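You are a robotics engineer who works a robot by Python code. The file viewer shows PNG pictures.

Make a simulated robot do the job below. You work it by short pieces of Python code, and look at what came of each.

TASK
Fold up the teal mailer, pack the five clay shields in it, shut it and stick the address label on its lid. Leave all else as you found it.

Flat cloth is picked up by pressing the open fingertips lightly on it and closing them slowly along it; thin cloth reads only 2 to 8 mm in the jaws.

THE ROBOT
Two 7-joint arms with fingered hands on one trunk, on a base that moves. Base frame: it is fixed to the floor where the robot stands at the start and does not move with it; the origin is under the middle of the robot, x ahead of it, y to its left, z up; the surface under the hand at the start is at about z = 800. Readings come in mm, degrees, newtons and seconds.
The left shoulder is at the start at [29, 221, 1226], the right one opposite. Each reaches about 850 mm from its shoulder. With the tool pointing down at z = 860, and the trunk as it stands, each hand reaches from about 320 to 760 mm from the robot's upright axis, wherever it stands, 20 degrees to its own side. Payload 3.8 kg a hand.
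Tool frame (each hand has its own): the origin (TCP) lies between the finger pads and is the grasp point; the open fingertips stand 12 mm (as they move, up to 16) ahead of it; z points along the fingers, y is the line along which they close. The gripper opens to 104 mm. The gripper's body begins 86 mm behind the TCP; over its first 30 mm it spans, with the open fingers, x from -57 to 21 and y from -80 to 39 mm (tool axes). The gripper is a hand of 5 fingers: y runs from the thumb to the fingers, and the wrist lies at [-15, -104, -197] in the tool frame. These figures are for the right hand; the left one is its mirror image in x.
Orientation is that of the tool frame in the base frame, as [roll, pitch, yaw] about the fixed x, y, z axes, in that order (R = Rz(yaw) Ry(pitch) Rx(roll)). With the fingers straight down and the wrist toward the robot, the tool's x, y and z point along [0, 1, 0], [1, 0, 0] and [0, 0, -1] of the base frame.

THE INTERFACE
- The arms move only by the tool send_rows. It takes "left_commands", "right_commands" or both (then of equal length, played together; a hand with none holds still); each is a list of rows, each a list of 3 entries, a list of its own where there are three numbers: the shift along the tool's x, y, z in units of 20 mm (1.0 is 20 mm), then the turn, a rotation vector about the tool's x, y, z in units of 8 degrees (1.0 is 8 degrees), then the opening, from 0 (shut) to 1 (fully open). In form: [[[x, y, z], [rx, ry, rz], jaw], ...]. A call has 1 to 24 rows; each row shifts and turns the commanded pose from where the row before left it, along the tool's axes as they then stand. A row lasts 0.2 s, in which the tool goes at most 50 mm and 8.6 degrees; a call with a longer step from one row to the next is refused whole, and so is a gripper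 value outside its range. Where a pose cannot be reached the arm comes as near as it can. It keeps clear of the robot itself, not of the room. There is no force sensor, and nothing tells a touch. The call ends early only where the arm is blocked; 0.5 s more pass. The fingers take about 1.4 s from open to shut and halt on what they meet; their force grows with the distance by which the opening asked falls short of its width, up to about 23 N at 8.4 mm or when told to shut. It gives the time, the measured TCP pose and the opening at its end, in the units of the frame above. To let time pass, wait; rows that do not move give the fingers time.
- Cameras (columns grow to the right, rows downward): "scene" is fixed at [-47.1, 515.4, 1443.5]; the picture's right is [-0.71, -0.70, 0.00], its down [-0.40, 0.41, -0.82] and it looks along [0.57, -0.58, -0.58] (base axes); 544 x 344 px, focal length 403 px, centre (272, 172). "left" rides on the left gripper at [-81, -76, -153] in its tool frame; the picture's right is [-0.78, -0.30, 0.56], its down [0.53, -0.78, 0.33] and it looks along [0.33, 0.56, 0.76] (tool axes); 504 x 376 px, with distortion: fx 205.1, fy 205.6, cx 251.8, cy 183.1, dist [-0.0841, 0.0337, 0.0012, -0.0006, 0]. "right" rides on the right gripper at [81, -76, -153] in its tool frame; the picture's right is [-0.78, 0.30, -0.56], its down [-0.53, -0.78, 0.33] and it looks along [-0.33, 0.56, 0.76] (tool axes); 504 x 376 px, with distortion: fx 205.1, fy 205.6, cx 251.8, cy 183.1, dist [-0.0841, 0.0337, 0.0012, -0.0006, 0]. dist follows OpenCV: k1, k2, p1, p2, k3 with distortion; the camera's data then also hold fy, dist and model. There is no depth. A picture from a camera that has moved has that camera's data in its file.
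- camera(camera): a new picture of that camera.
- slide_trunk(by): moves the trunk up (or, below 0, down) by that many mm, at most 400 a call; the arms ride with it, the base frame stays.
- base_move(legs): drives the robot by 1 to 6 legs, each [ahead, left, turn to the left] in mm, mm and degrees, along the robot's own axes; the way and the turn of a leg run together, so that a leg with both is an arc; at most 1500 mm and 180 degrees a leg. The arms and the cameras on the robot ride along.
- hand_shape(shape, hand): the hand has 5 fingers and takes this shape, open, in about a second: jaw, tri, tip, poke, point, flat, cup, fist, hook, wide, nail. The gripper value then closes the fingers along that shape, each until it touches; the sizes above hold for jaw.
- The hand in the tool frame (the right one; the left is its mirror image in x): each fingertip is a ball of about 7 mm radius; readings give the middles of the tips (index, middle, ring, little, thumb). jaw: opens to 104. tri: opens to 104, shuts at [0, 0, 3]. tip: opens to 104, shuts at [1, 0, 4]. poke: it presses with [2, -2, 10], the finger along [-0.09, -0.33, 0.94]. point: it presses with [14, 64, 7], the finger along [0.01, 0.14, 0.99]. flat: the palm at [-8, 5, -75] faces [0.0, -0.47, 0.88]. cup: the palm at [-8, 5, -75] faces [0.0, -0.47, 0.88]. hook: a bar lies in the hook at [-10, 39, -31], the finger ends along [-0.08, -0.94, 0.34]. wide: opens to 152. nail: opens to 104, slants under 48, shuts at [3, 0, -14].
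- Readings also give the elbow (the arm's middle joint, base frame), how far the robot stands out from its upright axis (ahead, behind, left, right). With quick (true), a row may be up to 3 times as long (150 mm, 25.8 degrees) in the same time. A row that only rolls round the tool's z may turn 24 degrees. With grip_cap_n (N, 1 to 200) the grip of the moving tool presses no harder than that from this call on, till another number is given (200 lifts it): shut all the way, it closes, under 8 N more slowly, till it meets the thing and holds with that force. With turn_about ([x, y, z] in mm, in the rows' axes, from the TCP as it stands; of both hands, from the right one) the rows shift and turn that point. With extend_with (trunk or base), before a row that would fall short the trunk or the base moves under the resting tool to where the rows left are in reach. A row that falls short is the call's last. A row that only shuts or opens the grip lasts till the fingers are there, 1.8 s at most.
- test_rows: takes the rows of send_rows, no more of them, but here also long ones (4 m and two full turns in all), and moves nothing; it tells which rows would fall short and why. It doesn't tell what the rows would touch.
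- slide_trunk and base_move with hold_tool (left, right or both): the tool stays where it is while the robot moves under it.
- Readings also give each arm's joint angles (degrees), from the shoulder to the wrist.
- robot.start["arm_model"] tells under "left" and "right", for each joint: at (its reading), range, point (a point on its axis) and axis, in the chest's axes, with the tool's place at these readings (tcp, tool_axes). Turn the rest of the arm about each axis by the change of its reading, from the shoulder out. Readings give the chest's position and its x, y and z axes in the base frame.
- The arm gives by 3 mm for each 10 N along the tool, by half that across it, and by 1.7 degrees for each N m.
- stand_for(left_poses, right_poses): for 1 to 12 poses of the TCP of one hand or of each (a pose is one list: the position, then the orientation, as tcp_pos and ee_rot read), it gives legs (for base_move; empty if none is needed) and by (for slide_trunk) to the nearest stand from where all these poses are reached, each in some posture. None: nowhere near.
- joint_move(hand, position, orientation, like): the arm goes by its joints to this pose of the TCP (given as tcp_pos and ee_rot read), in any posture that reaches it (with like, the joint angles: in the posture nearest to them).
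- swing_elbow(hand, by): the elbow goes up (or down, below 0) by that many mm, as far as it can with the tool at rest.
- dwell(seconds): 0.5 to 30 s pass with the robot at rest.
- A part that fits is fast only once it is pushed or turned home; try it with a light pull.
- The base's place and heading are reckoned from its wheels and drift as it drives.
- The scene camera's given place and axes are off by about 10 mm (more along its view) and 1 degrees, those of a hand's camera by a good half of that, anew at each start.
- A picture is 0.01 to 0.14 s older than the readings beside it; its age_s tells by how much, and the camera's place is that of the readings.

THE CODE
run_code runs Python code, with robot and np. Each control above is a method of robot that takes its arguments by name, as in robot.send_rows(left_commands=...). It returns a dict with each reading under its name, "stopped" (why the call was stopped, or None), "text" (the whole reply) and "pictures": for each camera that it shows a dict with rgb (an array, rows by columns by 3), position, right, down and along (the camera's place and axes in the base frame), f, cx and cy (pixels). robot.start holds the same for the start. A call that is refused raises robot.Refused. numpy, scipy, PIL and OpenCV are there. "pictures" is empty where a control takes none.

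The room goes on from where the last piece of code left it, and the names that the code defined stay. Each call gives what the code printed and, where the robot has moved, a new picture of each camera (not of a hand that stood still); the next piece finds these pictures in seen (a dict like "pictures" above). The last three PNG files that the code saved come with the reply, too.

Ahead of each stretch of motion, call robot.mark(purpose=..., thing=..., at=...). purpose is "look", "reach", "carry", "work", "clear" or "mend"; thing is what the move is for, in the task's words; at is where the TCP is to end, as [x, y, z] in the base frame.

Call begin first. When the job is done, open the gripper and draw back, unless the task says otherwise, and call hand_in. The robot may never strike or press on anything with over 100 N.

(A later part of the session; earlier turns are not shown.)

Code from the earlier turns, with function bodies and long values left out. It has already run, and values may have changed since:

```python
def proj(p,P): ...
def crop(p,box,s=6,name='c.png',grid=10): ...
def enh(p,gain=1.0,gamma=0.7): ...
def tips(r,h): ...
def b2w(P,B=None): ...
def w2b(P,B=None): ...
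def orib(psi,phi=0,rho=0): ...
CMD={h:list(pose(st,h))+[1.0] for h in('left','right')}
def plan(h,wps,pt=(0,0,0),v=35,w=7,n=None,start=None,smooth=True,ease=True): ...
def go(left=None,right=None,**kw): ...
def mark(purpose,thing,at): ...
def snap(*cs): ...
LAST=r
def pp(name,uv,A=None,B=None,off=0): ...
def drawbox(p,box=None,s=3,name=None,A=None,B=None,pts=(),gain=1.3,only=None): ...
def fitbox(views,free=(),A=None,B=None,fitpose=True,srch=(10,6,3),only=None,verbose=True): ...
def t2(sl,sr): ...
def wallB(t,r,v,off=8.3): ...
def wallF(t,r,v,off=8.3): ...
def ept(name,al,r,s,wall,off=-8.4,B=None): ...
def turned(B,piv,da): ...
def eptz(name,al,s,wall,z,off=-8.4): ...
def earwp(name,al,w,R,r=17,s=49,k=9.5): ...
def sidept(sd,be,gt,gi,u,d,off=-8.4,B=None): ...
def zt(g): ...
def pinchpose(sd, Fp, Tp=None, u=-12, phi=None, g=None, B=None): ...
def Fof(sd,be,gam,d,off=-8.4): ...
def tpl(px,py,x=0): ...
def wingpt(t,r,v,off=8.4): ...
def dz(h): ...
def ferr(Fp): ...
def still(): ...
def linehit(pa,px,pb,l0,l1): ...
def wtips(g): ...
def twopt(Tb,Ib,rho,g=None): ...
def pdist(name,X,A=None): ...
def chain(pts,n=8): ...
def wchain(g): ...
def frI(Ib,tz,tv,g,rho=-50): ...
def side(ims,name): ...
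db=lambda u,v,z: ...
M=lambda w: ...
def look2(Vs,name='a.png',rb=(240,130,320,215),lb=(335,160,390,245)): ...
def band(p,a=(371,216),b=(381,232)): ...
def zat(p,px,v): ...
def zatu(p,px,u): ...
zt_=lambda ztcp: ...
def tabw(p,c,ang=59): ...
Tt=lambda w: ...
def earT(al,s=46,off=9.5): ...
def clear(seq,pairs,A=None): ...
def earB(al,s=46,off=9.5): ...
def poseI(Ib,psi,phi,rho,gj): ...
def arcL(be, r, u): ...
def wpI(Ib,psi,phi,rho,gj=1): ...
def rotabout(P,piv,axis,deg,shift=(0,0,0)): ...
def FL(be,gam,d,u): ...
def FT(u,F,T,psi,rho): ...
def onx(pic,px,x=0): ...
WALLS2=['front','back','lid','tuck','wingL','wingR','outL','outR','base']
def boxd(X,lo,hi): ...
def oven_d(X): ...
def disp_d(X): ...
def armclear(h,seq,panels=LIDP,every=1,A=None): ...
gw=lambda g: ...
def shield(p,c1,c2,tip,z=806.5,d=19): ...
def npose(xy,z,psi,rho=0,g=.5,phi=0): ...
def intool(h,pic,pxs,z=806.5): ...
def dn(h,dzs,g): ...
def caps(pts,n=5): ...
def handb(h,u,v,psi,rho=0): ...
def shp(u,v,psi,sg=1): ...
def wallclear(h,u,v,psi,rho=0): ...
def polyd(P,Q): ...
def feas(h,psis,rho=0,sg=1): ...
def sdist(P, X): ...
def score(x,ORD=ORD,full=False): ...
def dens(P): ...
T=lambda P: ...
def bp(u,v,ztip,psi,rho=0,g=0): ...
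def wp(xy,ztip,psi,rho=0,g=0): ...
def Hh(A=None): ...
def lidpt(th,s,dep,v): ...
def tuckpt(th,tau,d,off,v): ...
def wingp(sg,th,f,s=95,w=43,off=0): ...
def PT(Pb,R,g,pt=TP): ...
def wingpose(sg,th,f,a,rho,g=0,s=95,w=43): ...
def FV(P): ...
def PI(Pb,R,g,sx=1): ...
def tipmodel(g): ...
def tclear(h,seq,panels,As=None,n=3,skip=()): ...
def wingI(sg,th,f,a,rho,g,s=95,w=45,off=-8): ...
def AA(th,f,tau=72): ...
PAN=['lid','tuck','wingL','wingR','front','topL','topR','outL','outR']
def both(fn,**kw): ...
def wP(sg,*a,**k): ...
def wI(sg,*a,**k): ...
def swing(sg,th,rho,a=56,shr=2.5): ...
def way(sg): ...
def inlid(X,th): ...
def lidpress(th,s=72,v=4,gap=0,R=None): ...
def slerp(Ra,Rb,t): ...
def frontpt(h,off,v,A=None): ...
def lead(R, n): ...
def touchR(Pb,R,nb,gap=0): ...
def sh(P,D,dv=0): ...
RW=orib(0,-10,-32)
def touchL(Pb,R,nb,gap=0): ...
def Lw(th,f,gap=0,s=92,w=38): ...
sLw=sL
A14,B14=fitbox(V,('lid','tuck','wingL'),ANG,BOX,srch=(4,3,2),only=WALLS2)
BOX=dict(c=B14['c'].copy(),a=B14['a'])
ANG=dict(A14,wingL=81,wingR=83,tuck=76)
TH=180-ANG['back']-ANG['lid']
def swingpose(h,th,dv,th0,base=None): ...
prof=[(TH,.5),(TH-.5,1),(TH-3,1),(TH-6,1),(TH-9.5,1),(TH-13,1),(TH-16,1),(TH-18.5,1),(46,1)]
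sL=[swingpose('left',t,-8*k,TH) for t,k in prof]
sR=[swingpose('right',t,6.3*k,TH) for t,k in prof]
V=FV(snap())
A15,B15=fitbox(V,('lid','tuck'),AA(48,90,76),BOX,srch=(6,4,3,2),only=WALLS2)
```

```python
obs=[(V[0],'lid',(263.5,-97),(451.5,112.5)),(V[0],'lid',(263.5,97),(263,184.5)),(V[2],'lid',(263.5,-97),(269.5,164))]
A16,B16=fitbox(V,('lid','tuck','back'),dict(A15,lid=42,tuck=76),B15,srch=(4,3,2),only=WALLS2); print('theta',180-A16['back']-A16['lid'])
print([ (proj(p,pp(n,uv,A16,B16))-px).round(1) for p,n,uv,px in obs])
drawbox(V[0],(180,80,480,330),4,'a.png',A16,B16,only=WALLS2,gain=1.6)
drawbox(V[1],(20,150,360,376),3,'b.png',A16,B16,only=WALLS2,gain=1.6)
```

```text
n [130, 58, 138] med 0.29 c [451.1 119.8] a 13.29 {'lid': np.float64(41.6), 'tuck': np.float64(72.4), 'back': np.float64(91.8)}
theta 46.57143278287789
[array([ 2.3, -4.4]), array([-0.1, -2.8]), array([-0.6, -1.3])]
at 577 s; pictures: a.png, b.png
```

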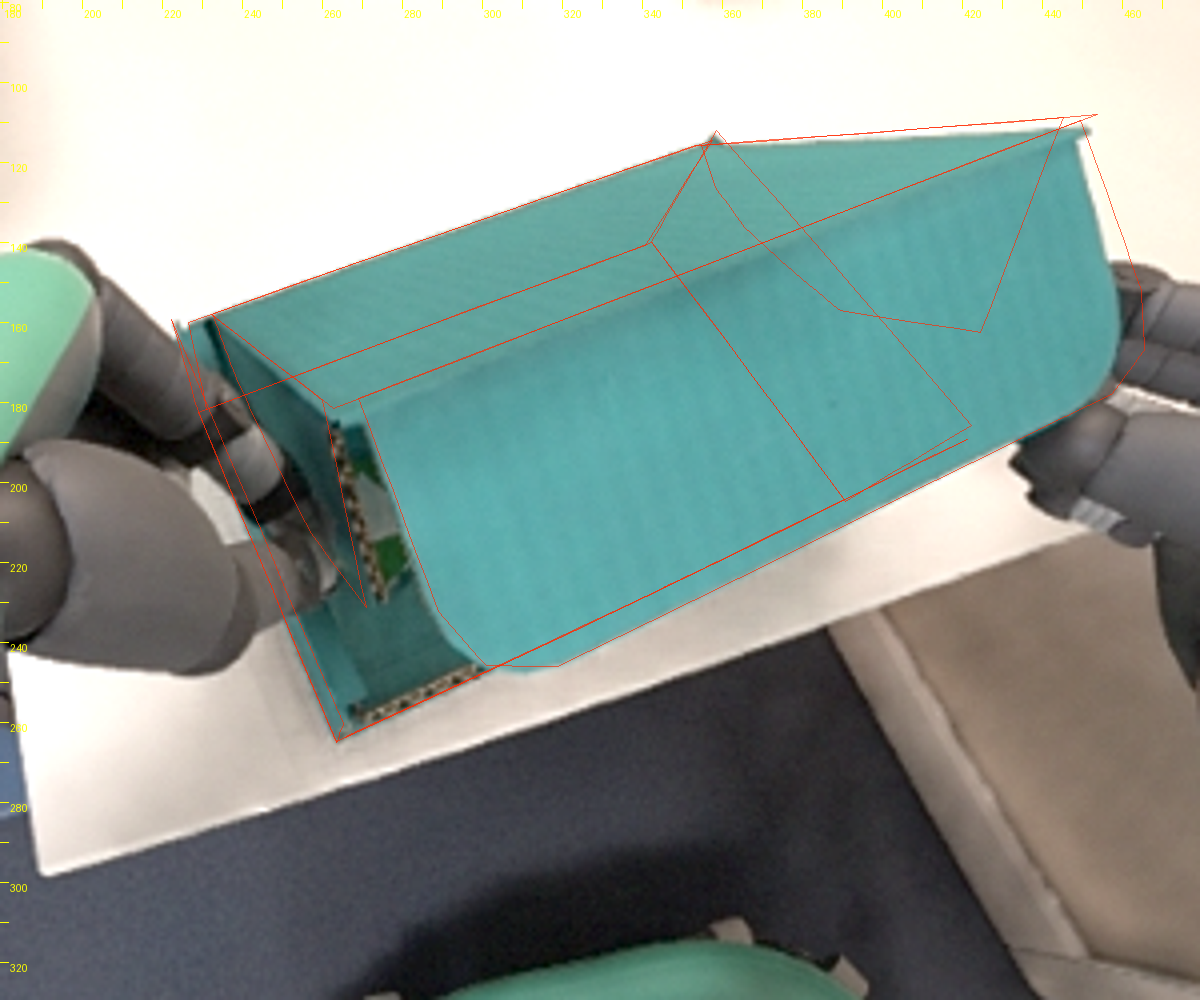

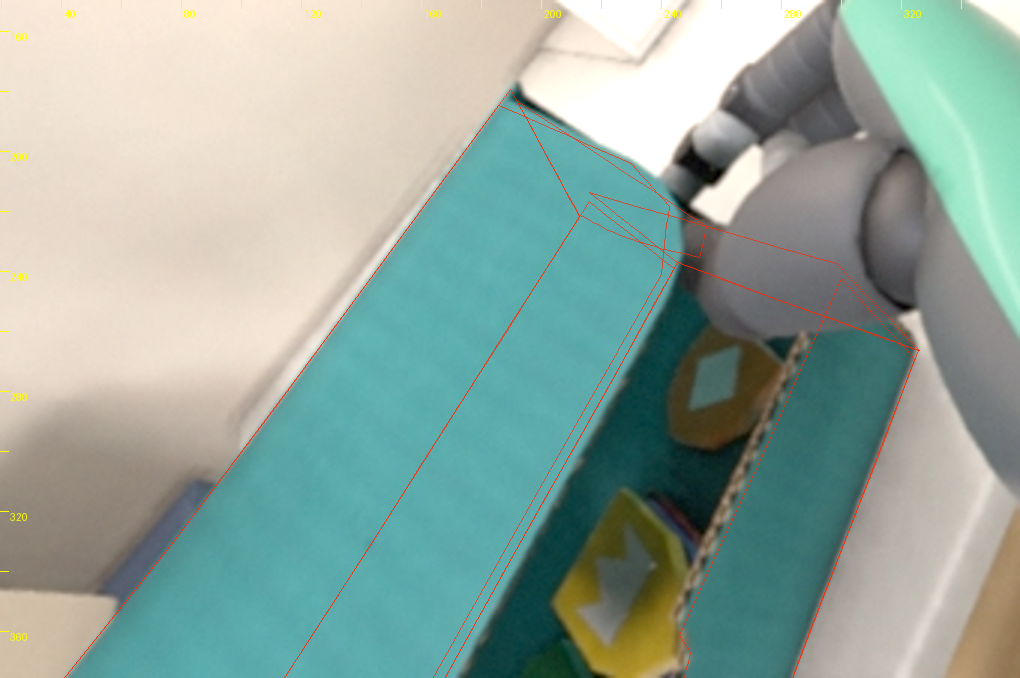

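```python
BOX=dict(c=B16['c'].copy(),a=B16['a']); ANG=dict(A16,lid=42.3,tuck=76,wingL=89,wingR=89); TH=180-ANG['back']-ANG['lid']
RLp=orib(-8,-18,-25)
tgt=lidpress(TH,82,2,7)
sL=plan('left',[(b2w(lidpt(TH,92,15,124)),RW,0),(b2w(lidpt(TH,88,-28,112)),RW,0),(b2w(lidpt(TH,86,-36,45)),RLp,0),tgt],v=28)
sR=plan('right',[sh(CMD['right'],0,-2)],n=2)
tclear('left',sL,PAN,n=2); t2(sL,sR)
mark('reach','lid of the mailer',lidpress(TH,82,2,0)[0])
r=go(sL,sR)
V=FV(snap())
A17,B17=fitbox(V,('lid','tuck'),ANG,BOX,srch=(8,5,3,2),only=WALLS2); print('theta',180-A17['back']-A17['lid'])
drawbox(V[0],(120,80,480,376),3,'a.png',A17,B17,only=WALLS2,gain=1.6)
drawbox(V[1],(20,150,360,376),3,'b.png',A17,B17,only=WALLS2,gain=1.6)
```

```text
0 [-22. 117. 915.] 0.00 [(8, 'idx', 'wingL'), (10, 'th', 'wingL')]
1 [ -2. 122. 931.] 0.00 [(13, 'idx', 'lid'), (13, 'idx', 'wingL')]
2 [ 18. 115. 948.] 0.00 [(14, 'th', 'lid'), (14, 'th', 'wingL')]
3 [ 31.  97. 953.] 0.00 [(19, 'th', 'lid'), (19, 'th', 'wingL')]
4 [ 33.  70. 955.] 0.00 [(22, 'th', 'lid'), (29, 'idx', 'lid')]
5 [ 31.  42. 955.] 0.00 [(21, 'th', 'lid'), (27, 'idx', 'lid')]
6 [ 26.  16. 949.] 0.00 [(14, 'th', 'lid'), (20, 'idx', 'lid')]
7 [ 24.   3. 944.] 0.00 [(9, 'th', 'lid'), (15, 'idx', 'lid')]
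8 ['every row is in reach']
left t 579.4 tcp [472.9 126.3 945.2] err [-0.4 -2.1  0.8] rot [-0.2 -0.   0.1] gap 0.0 q [-52. 135.  42. 101. 112. -33.  50.] elb [ 185.  410. 1275.]
right t 579.4 tcp [441.1  15.8 901.5] err [-0.9 -0.7  1.4] rot [-0.  -0.1 -0.3] gap 2.9 q [ 28.  18. -68. 109. -48. -84. 158.] elb [ 102. -287.  913.]
["left joints allow a turn about the tool's z of: [50.0, -60.0]", "right joints allow a turn about the tool's z of: [80.0, -360.0]"]
n [91, 58, 66] med 0.52 c [450.3 118.7] a 13.82 {'lid': np.float64(41.4), 'tuck': np.float64(74.8)}
theta 46.840427569139244
at 579 s; pictures: scene, left, a.png, b.png
```

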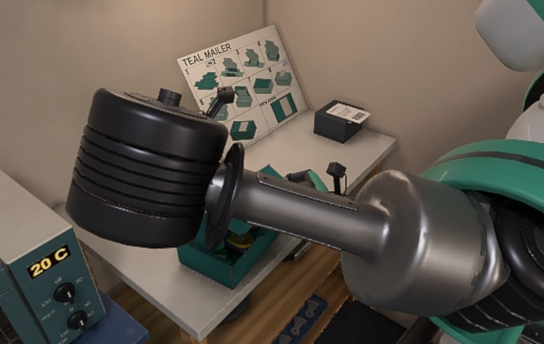

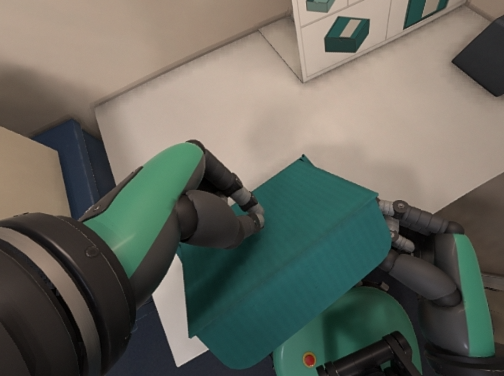

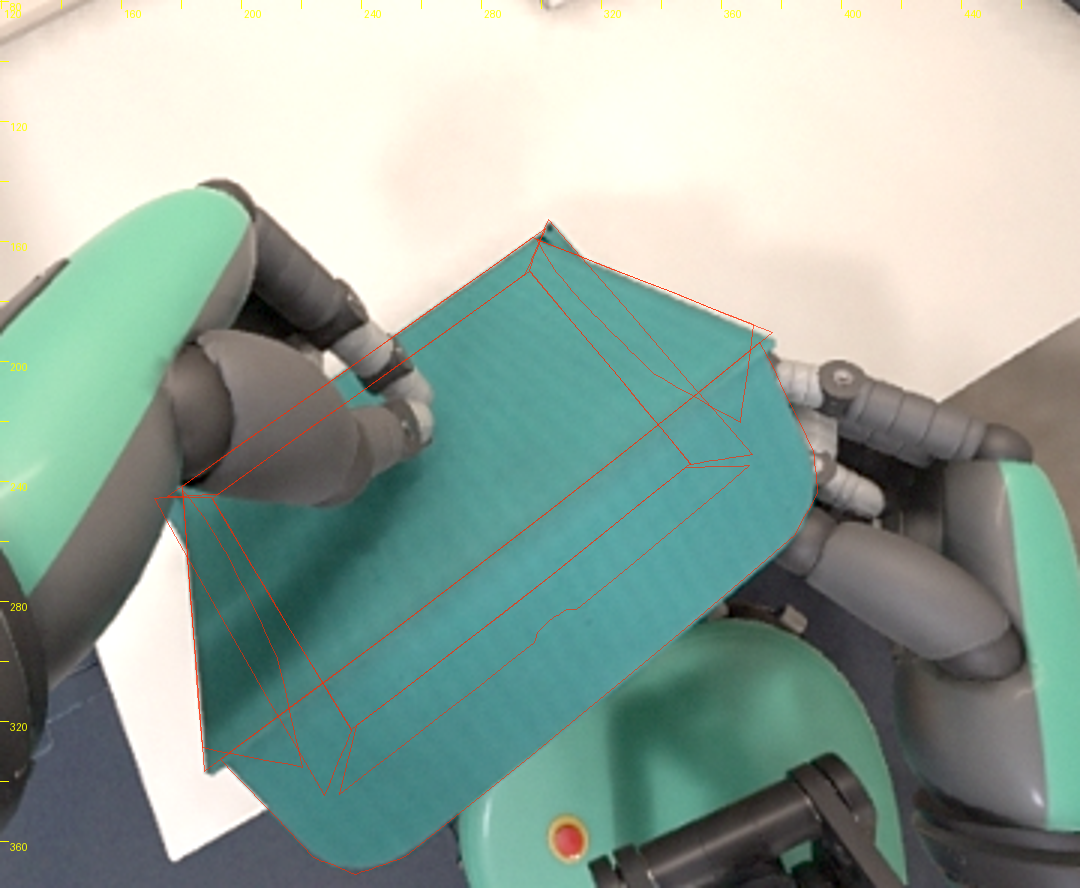

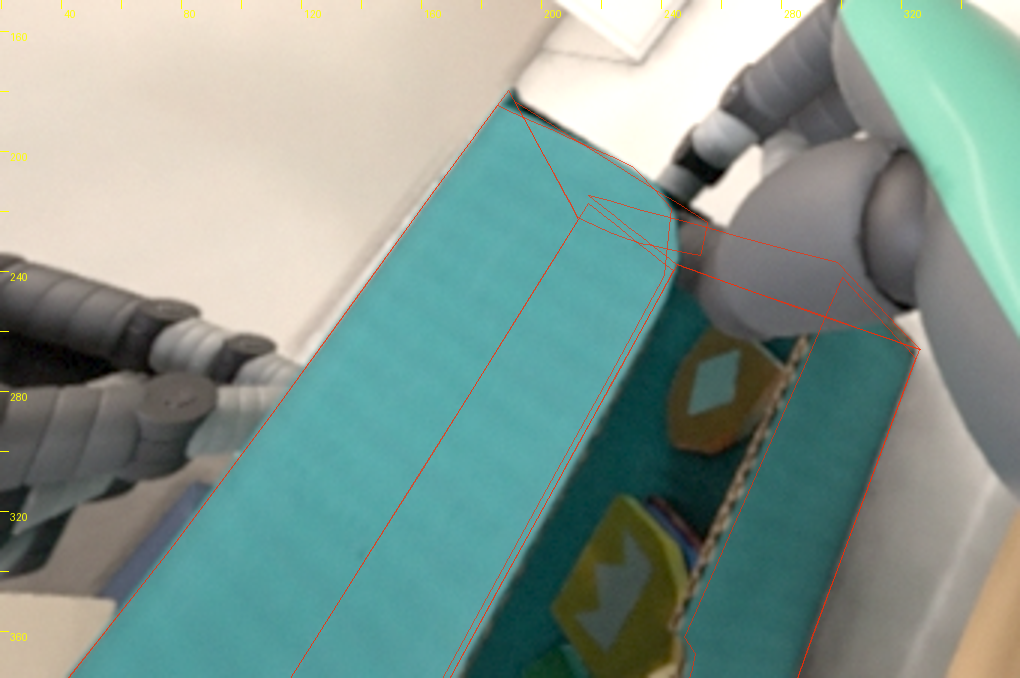

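```python
BOX=dict(c=B17['c'].copy(),a=B17['a']); ANG=dict(A17,lid=42.6,tuck=76); TH=180-ANG['back']-ANG['lid']
r=go(plan('left',[lidpress(TH,82,2,0)],n=2),None)
p0,R0_,_=CMD['right']; b0=w2b(p0)
RT=orib(-55,0,56)
def Rt(th,tau,d=40,gap=0,v=0):
    t=np.radians(th-tau); nb=(-np.sin(t),0,-np.cos(t))   # push direction = inward normal of the tuck
    return touchR(tuckpt(th,tau,d,-1.25,v),RT,nb,gap)
pre=Rt(TH,76,40,16)
print(w2b(pre[0]).round(1),tuckpt(TH,76,40,0,0).round(1))
s1=plan('right',[(b2w(b0+[-25,-4,-1]),R0_,.15),(b2w(b0+[-60,-8,0]),R0_,.15),(b2w(np.array([-116,-98,935.])),slerp(R0_,RT,.4),.05),(b2w(np.array([-98,-50,965.])),RT,0),pre],v=26,start=[p0,R0_,.15])
sR=[(p0,R0_,.15)]+s1
tclear('right',sR,PAN,n=2); t2(None,sR)
```

```text
left t 580.9 tcp [466.6 123.7 939. ] err [-0.6 -2.5 -0.2] rot [-0.2 -0.   0.1] gap 0.0 q [-51. 135.  41. 102. 111. -32.  52.] elb [ 187.  410. 1273.]
right t 580.9 tcp [441.1  15.8 901.5] err [-0.9 -0.7  1.4] rot [-0.  -0.1 -0.3] gap 2.9 q [ 28.  18. -68. 109. -48. -84. 158.] elb [ 102. -287.  913.]
["left joints allow a turn about the tool's z of: [30.0, -60.0]"]
[-79.1   1.8 963.4] [-60.5   0.  941.1]
0 [-32. -97. 900.] 0.15 [(4, 'idx', 'wingR'), (4, 'th', 'tuck')]
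1 [-45. -99. 899.] 0.15 [(5, 'th', 'wingR'), (6, 'idx', 'wingR')]
2 [ -70. -104.  899.] 0.15 [(14, 'idx', 'wingR'), (15, 'th', 'wingR')]
3 [ -94. -105.  901.] 0.14 [(30, 'idx', 'front'), (30, 'idx', 'outR')]
4 [-110. -100.  919.] 0.09 [(30, 'th', 'tuck'), (32, 'idx', 'tuck')]
5 [-115.  -97.  940.] 0.04 [(31, 'idx', 'tuck'), (33, 'th', 'tuck')]
6 [-109.  -80.  955.] 0.02 [(27, 'idx', 'tuck'), (31, 'th', 'tuck')]
7 [-101.  -58.  964.] 0.01 [(28, 'idx', 'tuck'), (31, 'th', 'tuck')]
8 [-92. -34. 965.] 0.00 [(24, 'idx', 'tuck'), (27, 'th', 'tuck')]
9 [-83. -10. 964.] 0.00 [(19, 'idx', 'tuck'), (22, 'th', 'tuck')]
10 [-79.   2. 963.] 0.00 [(16, 'idx', 'tuck'), (19, 'th', 'tuck')]
11 ['every row is in reach']
at 581 s; pictures: scene, left
```

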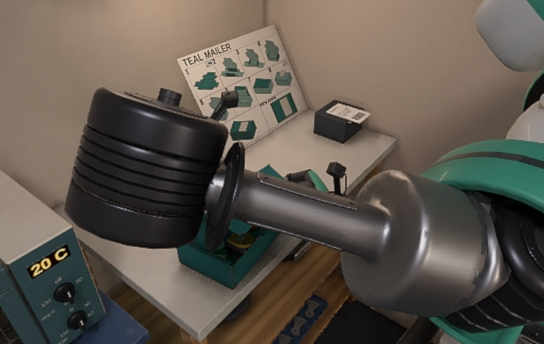

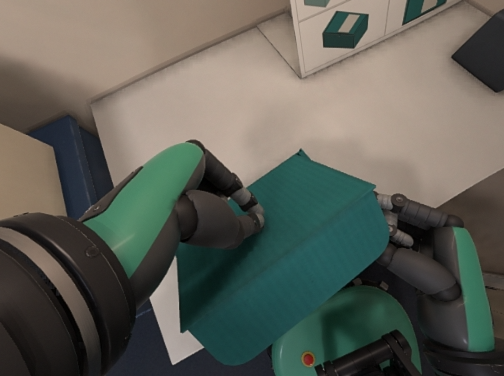

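```python
mark('reach','tuck flap of the lid',pre[0])
r=go(None,sR[:5])
V=FV(snap())
A18,B18=fitbox(V,('lid','tuck'),ANG,BOX,srch=(8,5,3,2),only=WALLS2); print('theta',180-A18['back']-A18['lid'])
drawbox(V[1],(20,100,380,376),3,'b.png',A18,B18,only=WALLS2,gain=1.6)
```

```text
left t 583.4 tcp [468.4 125.9 939.4] err [ 1.2 -0.3  0.2] rot [-0.3  0.1  0.4] gap 0.0 q [-51. 135.  41. 103. 111. -32.  52.] elb [ 185.  411. 1274.]
right t 583.4 tcp [368.5  -4.5 918. ] err [ 1.5  0.6 -0.8] rot [-0.1 -0.3  0.2] gap 11.9 q [ 24.  28. -71. 128. -47. -89. 151.] elb [  75. -339.  916.]
["right joints allow a turn about the tool's z of: [90.0, -360.0]"]
n [88, 68, 69] med 0.39 c [449. 119.] a 13.78 {'lid': np.float64(40.4), 'tuck': np.float64(78.0)}
theta 47.83210023107147
at 583 s; pictures: scene, right, b.png
```

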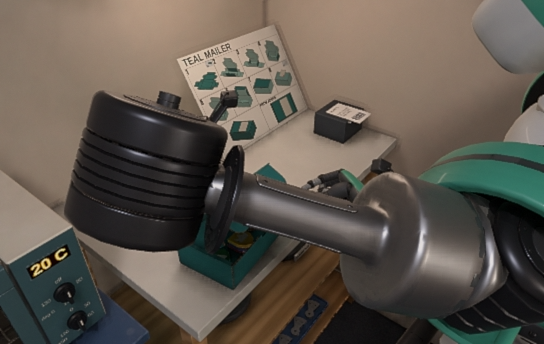

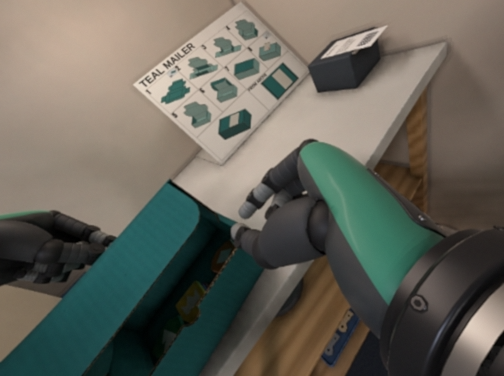

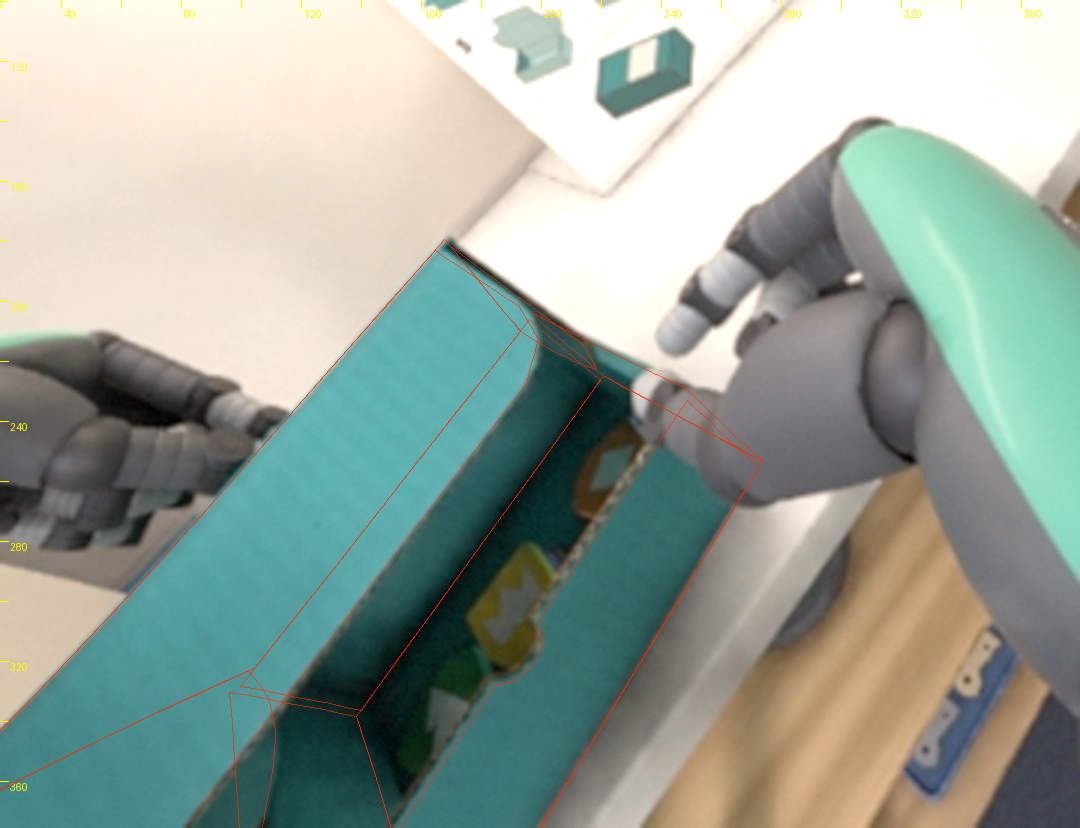

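```python
BOX=dict(c=B18['c'].copy(),a=B18['a']); ANG=dict(A18,lid=40.8,tuck=77.5); TH=180-ANG['back']-ANG['lid']; print(ANG['front'])
for psi,phi,rho in ((-55,0,56),(-65,0,56),(-65,0,45),(-70,0,50),(-60,10,50),(-60,-15,50)):
    RT=orib(psi,phi,rho); print(psi,phi,rho)
    seq=[Rt(47,77,45),Rt(33,107,41),Rt(22,109,35)]
    tclear('right',seq,PAN,[AA(47,89,77),AA(33,89,107),AA(22,89,109)],n=5)
    t2(None,plan('right',seq,v=30))
```

```text
87.00381259991076
-55 0 56
0 [-73.   2. 950.] 0.00 [(0, 'idx', 'tuck'), (3, 'th', 'tuck'), (8, 'curl', 'tuck'), (37, 'idx', 'lid'), (41, 'curl', 'lid')]
1 [-70.   2. 903.] 0.00 [(0, 'idx', 'tuck'), (7, 'th', 'tuck'), (8, 'curl', 'tuck'), (25, 'curl', 'front'), (25, 'idx', 'lid')]
2 [-72.   2. 884.] 0.00 [(0, 'idx', 'tuck'), (6, 'curl', 'tuck'), (6, 'th', 'front'), (8, 'th', 'tuck'), (10, 'curl', 'front')]
8 ['every row is in reach']
-65 0 56
0 [-73.   3. 950.] 0.00 [(0, 'idx', 'tuck'), (3, 'th', 'tuck'), (13, 'curl', 'tuck'), (37, 'idx', 'lid'), (43, 'th', 'lid')]
1 [-69.   3. 903.] 0.00 [(0, 'idx', 'tuck'), (6, 'th', 'tuck'), (15, 'curl', 'tuck'), (25, 'th', 'front'), (28, 'idx', 'front')]
2 [-72.   3. 884.] 0.00 [(0, 'idx', 'tuck'), (5, 'th', 'front'), (6, 'th', 'tuck'), (10, 'idx', 'front'), (14, 'curl', 'front')]
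8 ['every row is in reach']
-65 0 45
0 [-73.   3. 950.] 0.00 [(0, 'idx', 'tuck'), (3, 'th', 'tuck'), (17, 'curl', 'tuck'), (37, 'idx', 'lid'), (43, 'th', 'lid')]
1 [-69.   3. 904.] 0.00 [(0, 'idx', 'tuck'), (6, 'th', 'tuck'), (15, 'curl', 'tuck'), (24, 'idx', 'lid'), (25, 'th', 'front')]
2 [-72.   3. 885.] 0.00 [(0, 'idx', 'tuck'), (5, 'th', 'front'), (6, 'th', 'tuck'), (10, 'idx', 'front'), (12, 'curl', 'tuck')]
8 ['every row is in reach']
-70 0 50
0 [-72.   3. 950.] 0.00 [(0, 'idx', 'tuck'), (2, 'th', 'tuck'), (17, 'curl', 'tuck'), (37, 'idx', 'lid'), (42, 'th', 'lid')]
1 [-69.   3. 904.] 0.00 [(0, 'idx', 'tuck'), (5, 'th', 'tuck'), (19, 'curl', 'tuck'), (25, 'th', 'front'), (28, 'idx', 'front')]
2 [-71.   3. 884.] 0.00 [(0, 'idx', 'tuck'), (5, 'th', 'front'), (5, 'th', 'tuck'), (10, 'idx', 'front'), (17, 'curl', 'tuck')]
8 ['every row is in reach']
-60 10 50
0 [-73.   3. 949.] 0.00 [(0, 'idx', 'tuck'), (1, 'th', 'tuck'), (19, 'curl', 'tuck'), (37, 'idx', 'lid'), (43, 'th', 'lid')]
1 [-69.   3. 903.] 0.00 [(0, 'idx', 'tuck'), (5, 'th', 'tuck'), (18, 'curl', 'tuck'), (23, 'th', 'front'), (28, 'idx', 'front')]
2 [-72.   3. 884.] 0.00 [(0, 'idx', 'tuck'), (4, 'th', 'front'), (6, 'th', 'tuck'), (10, 'idx', 'front'), (16, 'curl', 'tuck')]
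8 ['every row is in reach']
-60 -15 50
0 [-73.   1. 951.] 0.00 [(0, 'idx', 'tuck'), (3, 'curl', 'tuck'), (6, 'th', 'tuck'), (35, 'curl', 'lid'), (37, 'idx', 'lid')]
1 [-70.   1. 905.] 0.00 [(0, 'idx', 'tuck'), (1, 'curl', 'tuck'), (9, 'th', 'tuck'), (17, 'idx', 'lid'), (22, 'curl', 'front')]
2 [-72.   1. 885.] 0.00 [(0, 'curl', 'tuck'), (0, 'idx', 'tuck'), (6, 'curl', 'front'), (8, 'idx', 'lid'), (8, 'th', 'front')]
9 ['every row is in reach']
at 583 s; pictures: scene
```

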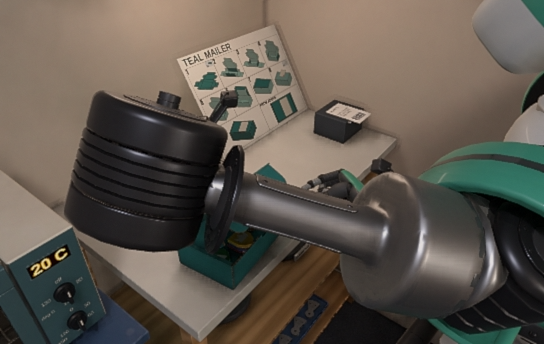

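```python
RT=orib(-65,0,54)
p0,R0_,g0=CMD['right']
sR=plan('right',[(b2w(np.array([-114,-90,945.])),slerp(R0_,RT,.4),.03),(b2w(np.array([-96,-45,968.])),RT,0),Rt(TH,77.5,45,12,-2),Rt(TH,77.5,45,1,-2)],v=26)
tclear('right',sR,PAN,n=2)
print(inlid(w2b(CMD['left'][0]),TH),inlid(w2b(lidpress(TH,82,2,0)[0]),TH))
r=go(None,sR)
ths=np.linspace(TH,34,8)[1:]; taus=np.array([83,88,93,97,101,104,107]); ds=np.linspace(45,42,8)[1:]
sL=[lidpress(t,81,1,0) for t in ths]; sR=[Rt(t,ta,d,0,-2) for t,ta,d in zip(ths,taus,ds)]
t2(sL,sR)
mark('work','lid and tuck flap: close the lid, tuck inward',sR[-1][0])
r=go(sL,sR)
V=FV(snap())
A19,B19=fitbox(V,('lid','tuck'),AA(35,89,104),BOX,srch=(8,5,3,2),only=WALLS2); print('theta',180-A19['back']-A19['lid'])
drawbox(V[0],(120,80,480,376),3,'a.png',A19,B19,only=WALLS2,gain=1.6)
drawbox(V[1],(60,80,380,376),3,'b.png',A19,B19,only=WALLS2,gain=1.6)
```

```text
0 [-112.  -98.  930.] 0.07 [(32, 'idx', 'tuck'), (32, 'th', 'tuck')]
1 [-113.  -85.  950.] 0.03 [(29, 'idx', 'tuck'), (32, 'th', 'tuck')]
2 [-105.  -66.  963.] 0.01 [(28, 'idx', 'tuck'), (32, 'th', 'tuck')]
3 [-96. -44. 968.] 0.00 [(27, 'idx', 'tuck'), (30, 'th', 'tuck')]
4 [-88. -21. 967.] 0.00 [(22, 'idx', 'tuck'), (25, 'th', 'tuck')]
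5 [-79.   0. 961.] 0.00 [(13, 'idx', 'tuck'), (16, 'th', 'tuck')]
6 [-73.   1. 951.] 0.00 [(1, 'idx', 'tuck'), (4, 'th', 'tuck')]
[ 82.9 -14.3   2.7] [ 83.4 -16.2   3.2]
left t 585.3 tcp [468.4 125.8 939.5] err [ 1.2 -0.4  0.3] rot [-0.2  0.1  0.4] gap 0.0 q [-51. 135.  41. 102. 111. -32.  52.] elb [ 185.  412. 1273.]
right t 585.3 tcp [380.2 101.1 952.1] err [ 1.8 -1.4  0.9] rot [-0.2 -0.3 -0.2] gap 0.0 q [  34.    4.  -69.  116.  -32. -101.  129.] elb [ 132. -218.  916.]
["right joints allow a turn about the tool's z of: [30.0, -360.0]"]
7 ['every row is in reach']
left t 587.1 tcp [453.  121.5 928.5] err [-1. -1.  2.] rot [-0.1 -0.1  0.2] gap 0.0 q [-50. 135.  39. 106. 108. -29.  56.] elb [ 185.  409. 1275.]
right t 587.1 tcp [380.4 101.8 905.1] err [-1.4 -1.5  0.3] rot [-0.2 -0.2  0.1] gap 0.0 q [ 32.   7. -71. 112. -34. -96. 134.] elb [ 119. -230.  912.]
["left joints allow a turn about the tool's z of: [30.0, -60.0]", "right joints allow a turn about the tool's z of: [40.0, -360.0]"]
n [122, 155, 48] med 0.68 c [450.1 119.5] a 13.27 {'lid': np.float64(52.4), 'tuck': np.float64(100.4)}
theta 35.80776807384916
at 587 s; pictures: scene, right, left, a.png, b.png
```

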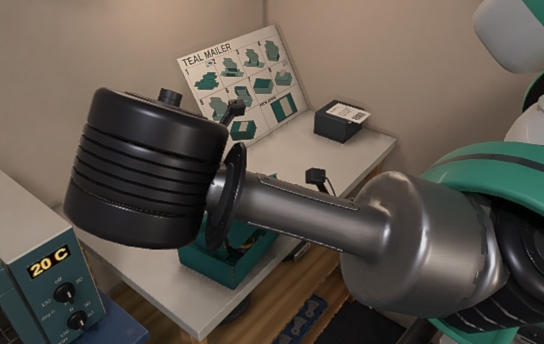

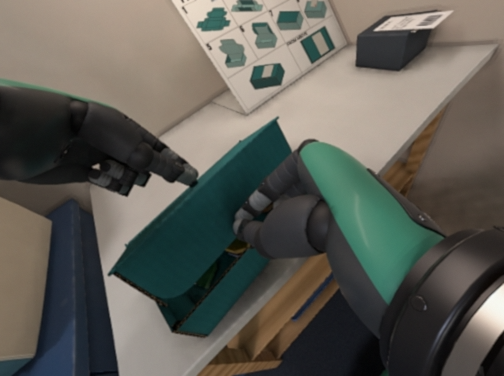

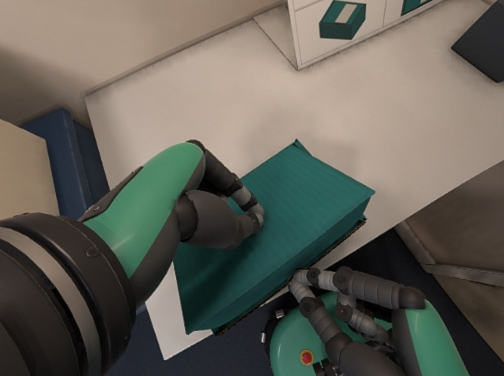

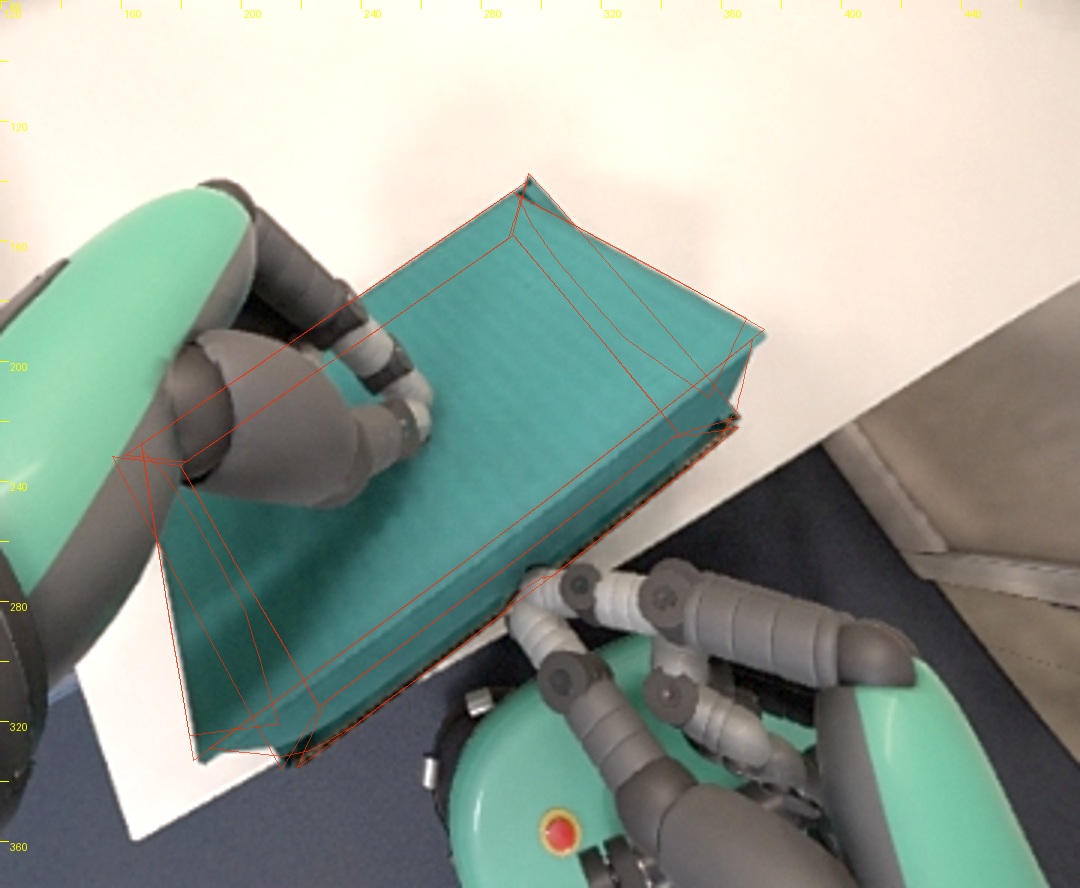

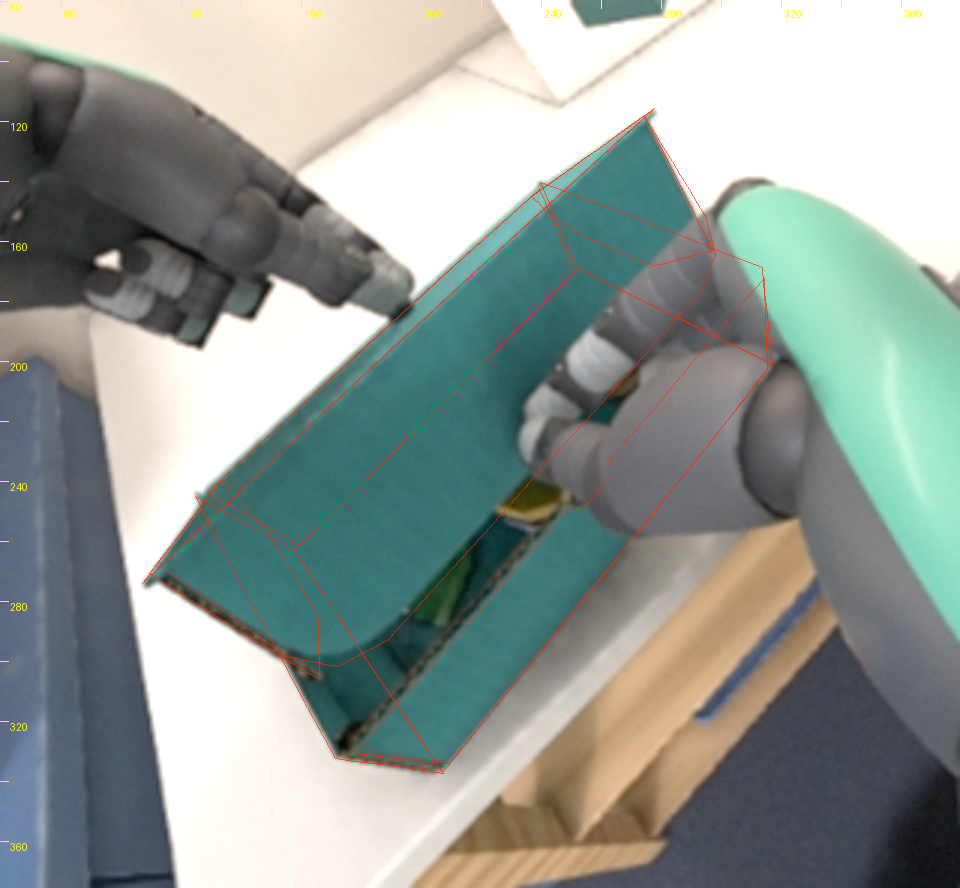

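```python
ths=np.array([32,29.5,27,24.5,22.5,21]); taus=np.array([109,110,110,110,110,110]); ds=np.array([41,39.5,38,36,34.5,33.5])
sL=[lidpress(t,81,1,0) for t in ths]; sR=[Rt(t+.5,ta,d,0,-2) for t,ta,d in zip(ths,taus,ds)]
print([w2b(p[0]).round(1) for p in sR])
mark('work','lid and tuck flap: tuck into the box',sR[-1][0])
r=go(sL,sR)
V=FV(snap())
A20,B20=fitbox(V,('lid','tuck'),AA(22.5,89,107),B19,srch=(6,4,3,2),only=WALLS2); print('theta',180-A20['back']-A20['lid'])
drawbox(V[0],(120,80,480,376),3,'a.png',A20,B20,only=['lid','front'],gain=1.6)
crop(enh(V[1],2.2),(100,100,340,350),4,'b.png')
```

```text
[array([-68.4,   0.8, 901.7]), array([-68.7,   0.8, 897.4]), array([-69.6,   0.8, 893.2]), array([-70.3,   0.8, 889.6]), array([-70.8,   0.8, 886.6]), array([-71.2,   0.8, 884.1])]
left t 588.6 tcp [444.2 117.8 911.9] err [ 1.3 -1.9  1.8] rot [-0.2 -0.2  0.3] gap 0.0 q [-50. 136.  36. 108. 104. -26.  60.] elb [ 185.  412. 1276.]
right t 588.6 tcp [380.2 101.3 884.4] err [ 0.5 -1.5  0.3] rot [-0.1 -0.1  0.1] gap 0.0 q [ 30.   8. -72. 110. -35. -93. 137.] elb [ 111. -232.  907.]
["left joints allow a turn about the tool's z of: [20.0, -60.0]", "right joints allow a turn about the tool's z of: [50.0, -360.0]"]
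n [101, 133, 52] med 0.57 c [450.1 119.8] a 13.13 {'lid': np.float64(64.9), 'tuck': np.float64(108.8)}
theta 23.3123398271037
at 589 s; pictures: scene, right, left, a.png, b.png
```

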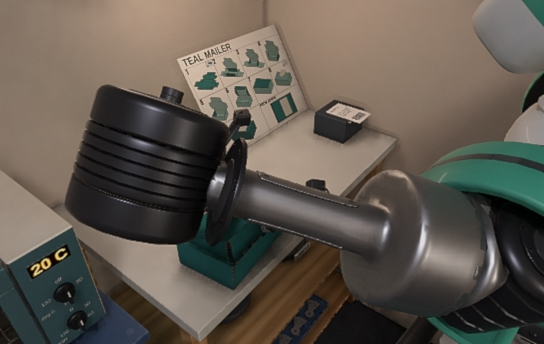

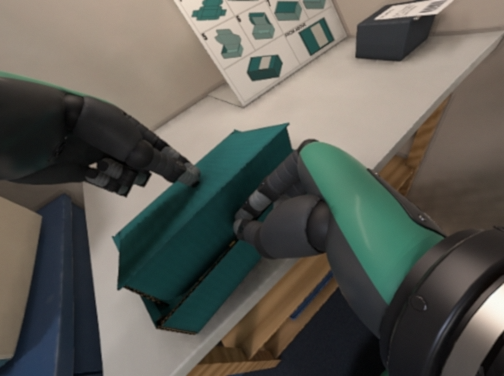

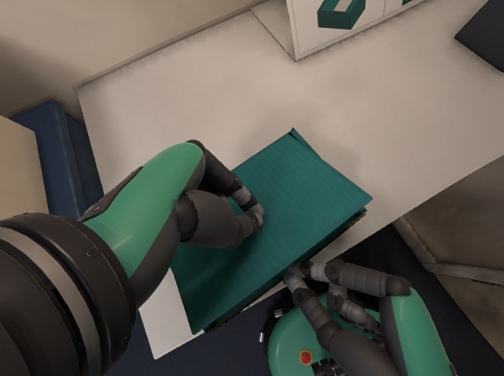

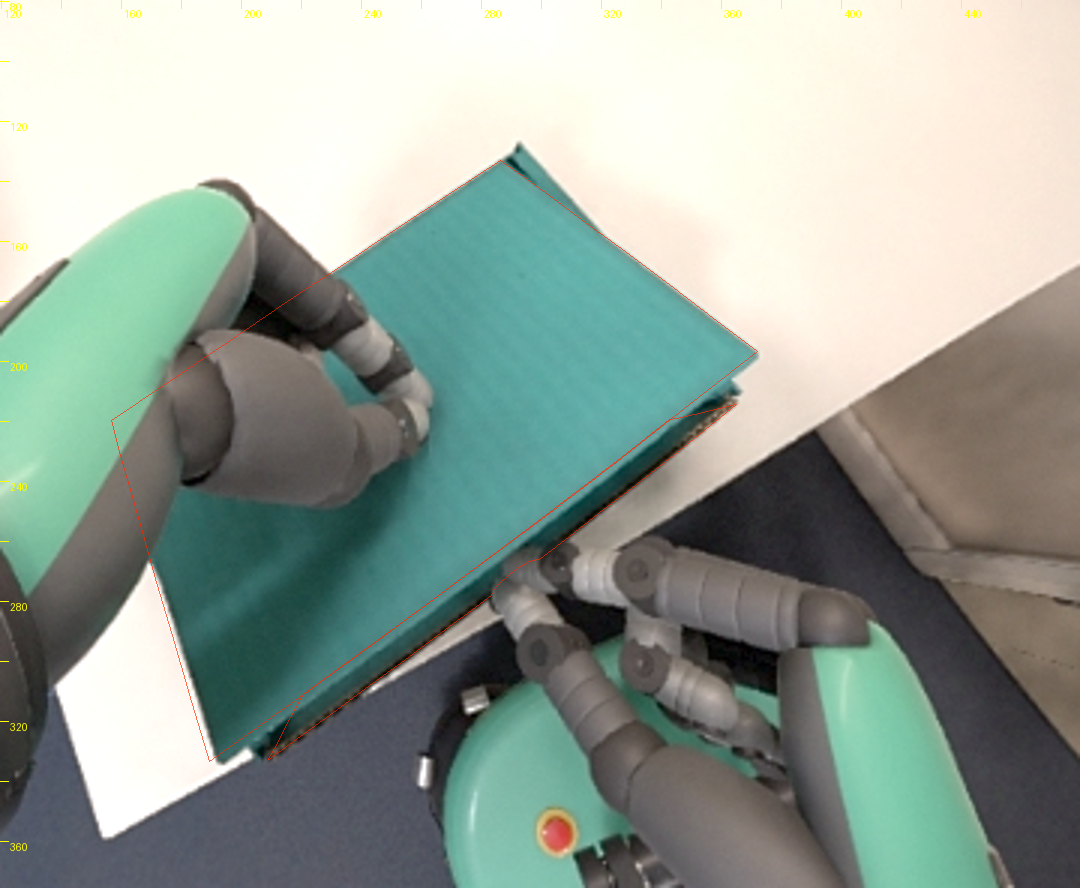

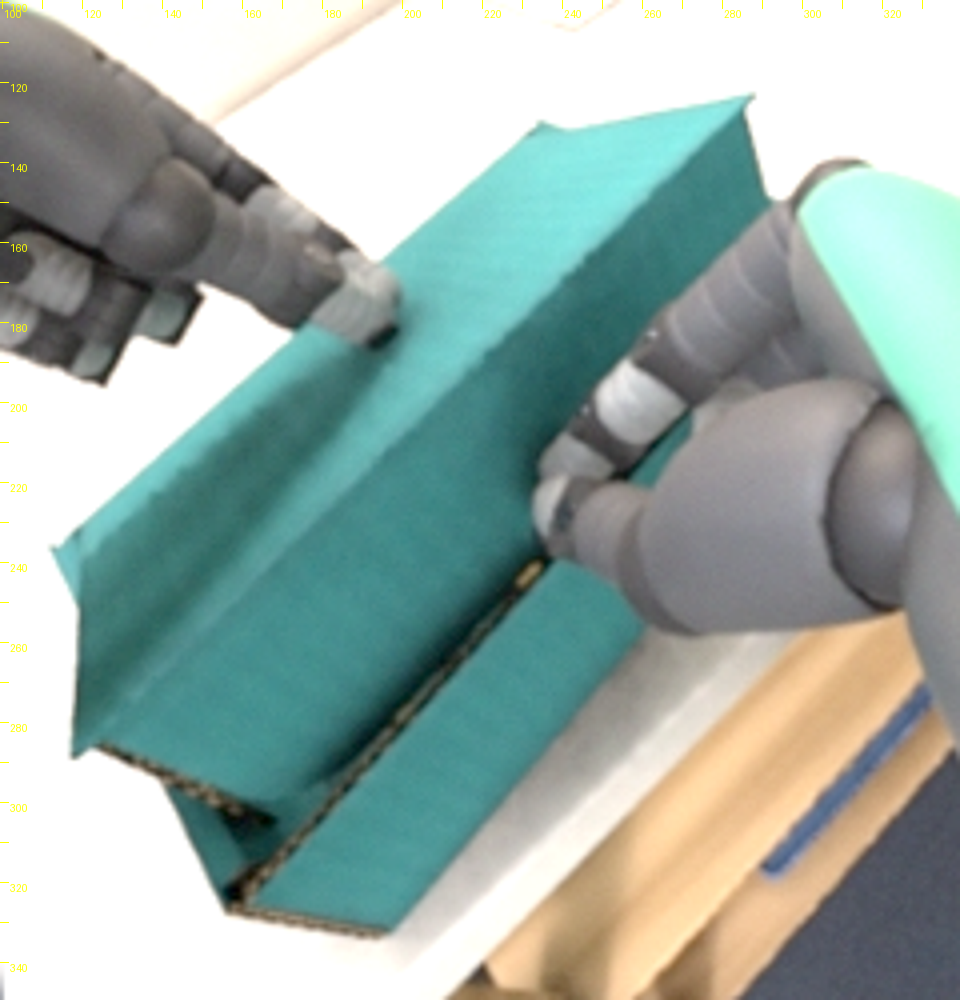

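```python
BOX=dict(c=B20['c'].copy(),a=B20['a']); ANG=dict(A20)
p0,R0_,_=CMD['right']; b0=w2b(p0)
sR=plan('right',[(b2w(b0+[-6,0,2]),R0_,0),(b2w(b0+[-22,-8,6]),R0_,0),(b2w(np.array([-100,-70,915.])),R0_,.1)],v=14)
print(len(sR))
ths=[20,18.5,16,13,10,7,4,1.5,-.5,-2]
ss=np.linspace(81,84,len(ths))
sL=[lidpress(t,s,1,0) for t,s in zip(ths,ss)]
print(w2b(sL[-1][0]).round(1)); t2(sL,sR)
mark('work','lid of the mailer: press it shut',sL[-1][0])
r=go(sL,sR)
V=FV(snap())
A21,B21=fitbox(V,('lid',),AA(0,89,90),BOX,srch=(6,4,3,2),only=['front','back','lid','outL','outR','base']); print('theta',180-A21['back']-A21['lid'])
print(LAST['left_fingertips'],tips(LAST,'left')[[0,4]].round(1))
crop(enh(V[0],1.8),(130,90,400,350),4,'a.png')
crop(enh(V[1],2.2),(40,120,320,376),4,'b.png')
```

```text
8
[-18.1   2.2 878.5]
10 ['every row is in reach']
left t 590.9 tcp [431.8 115.2 880.2] err [-0.2 -2.6  1.7] rot [-0.3 -0.2  0.3] gap 0.0 q [-52. 138.  33. 109.  98. -20.  66.] elb [ 193.  404. 1273.]
right t 590.9 tcp [368.2  28.5 915.2] err [-0.5 -0.4  0.2] rot [-0.1 -0.1  0.1] gap 10.0 q [ 28.  21. -68. 127. -31. -95. 133.] elb [  97. -301.  915.]
["left joints allow a turn about the tool's z of: [20.0, -60.0]", "right joints allow a turn about the tool's z of: [70.0, -360.0]"]
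n [72, 109, 64] med 0.61 c [447.5 118.5] a 13.76 {'lid': np.float64(88.3)}
theta -0.11941368278453979
[[-2.7, 5.0, 3.6], [9.1, -1.1, -59.1], [24.9, -5.2, -64.4], [37.4, -6.6, -70.2], [1.7, -4.0, 1.4]] [[435.9 111.  876.9]
 [427.4 116.3 879.4]]
at 591 s; pictures: scene, right, left, a.png, b.png
```

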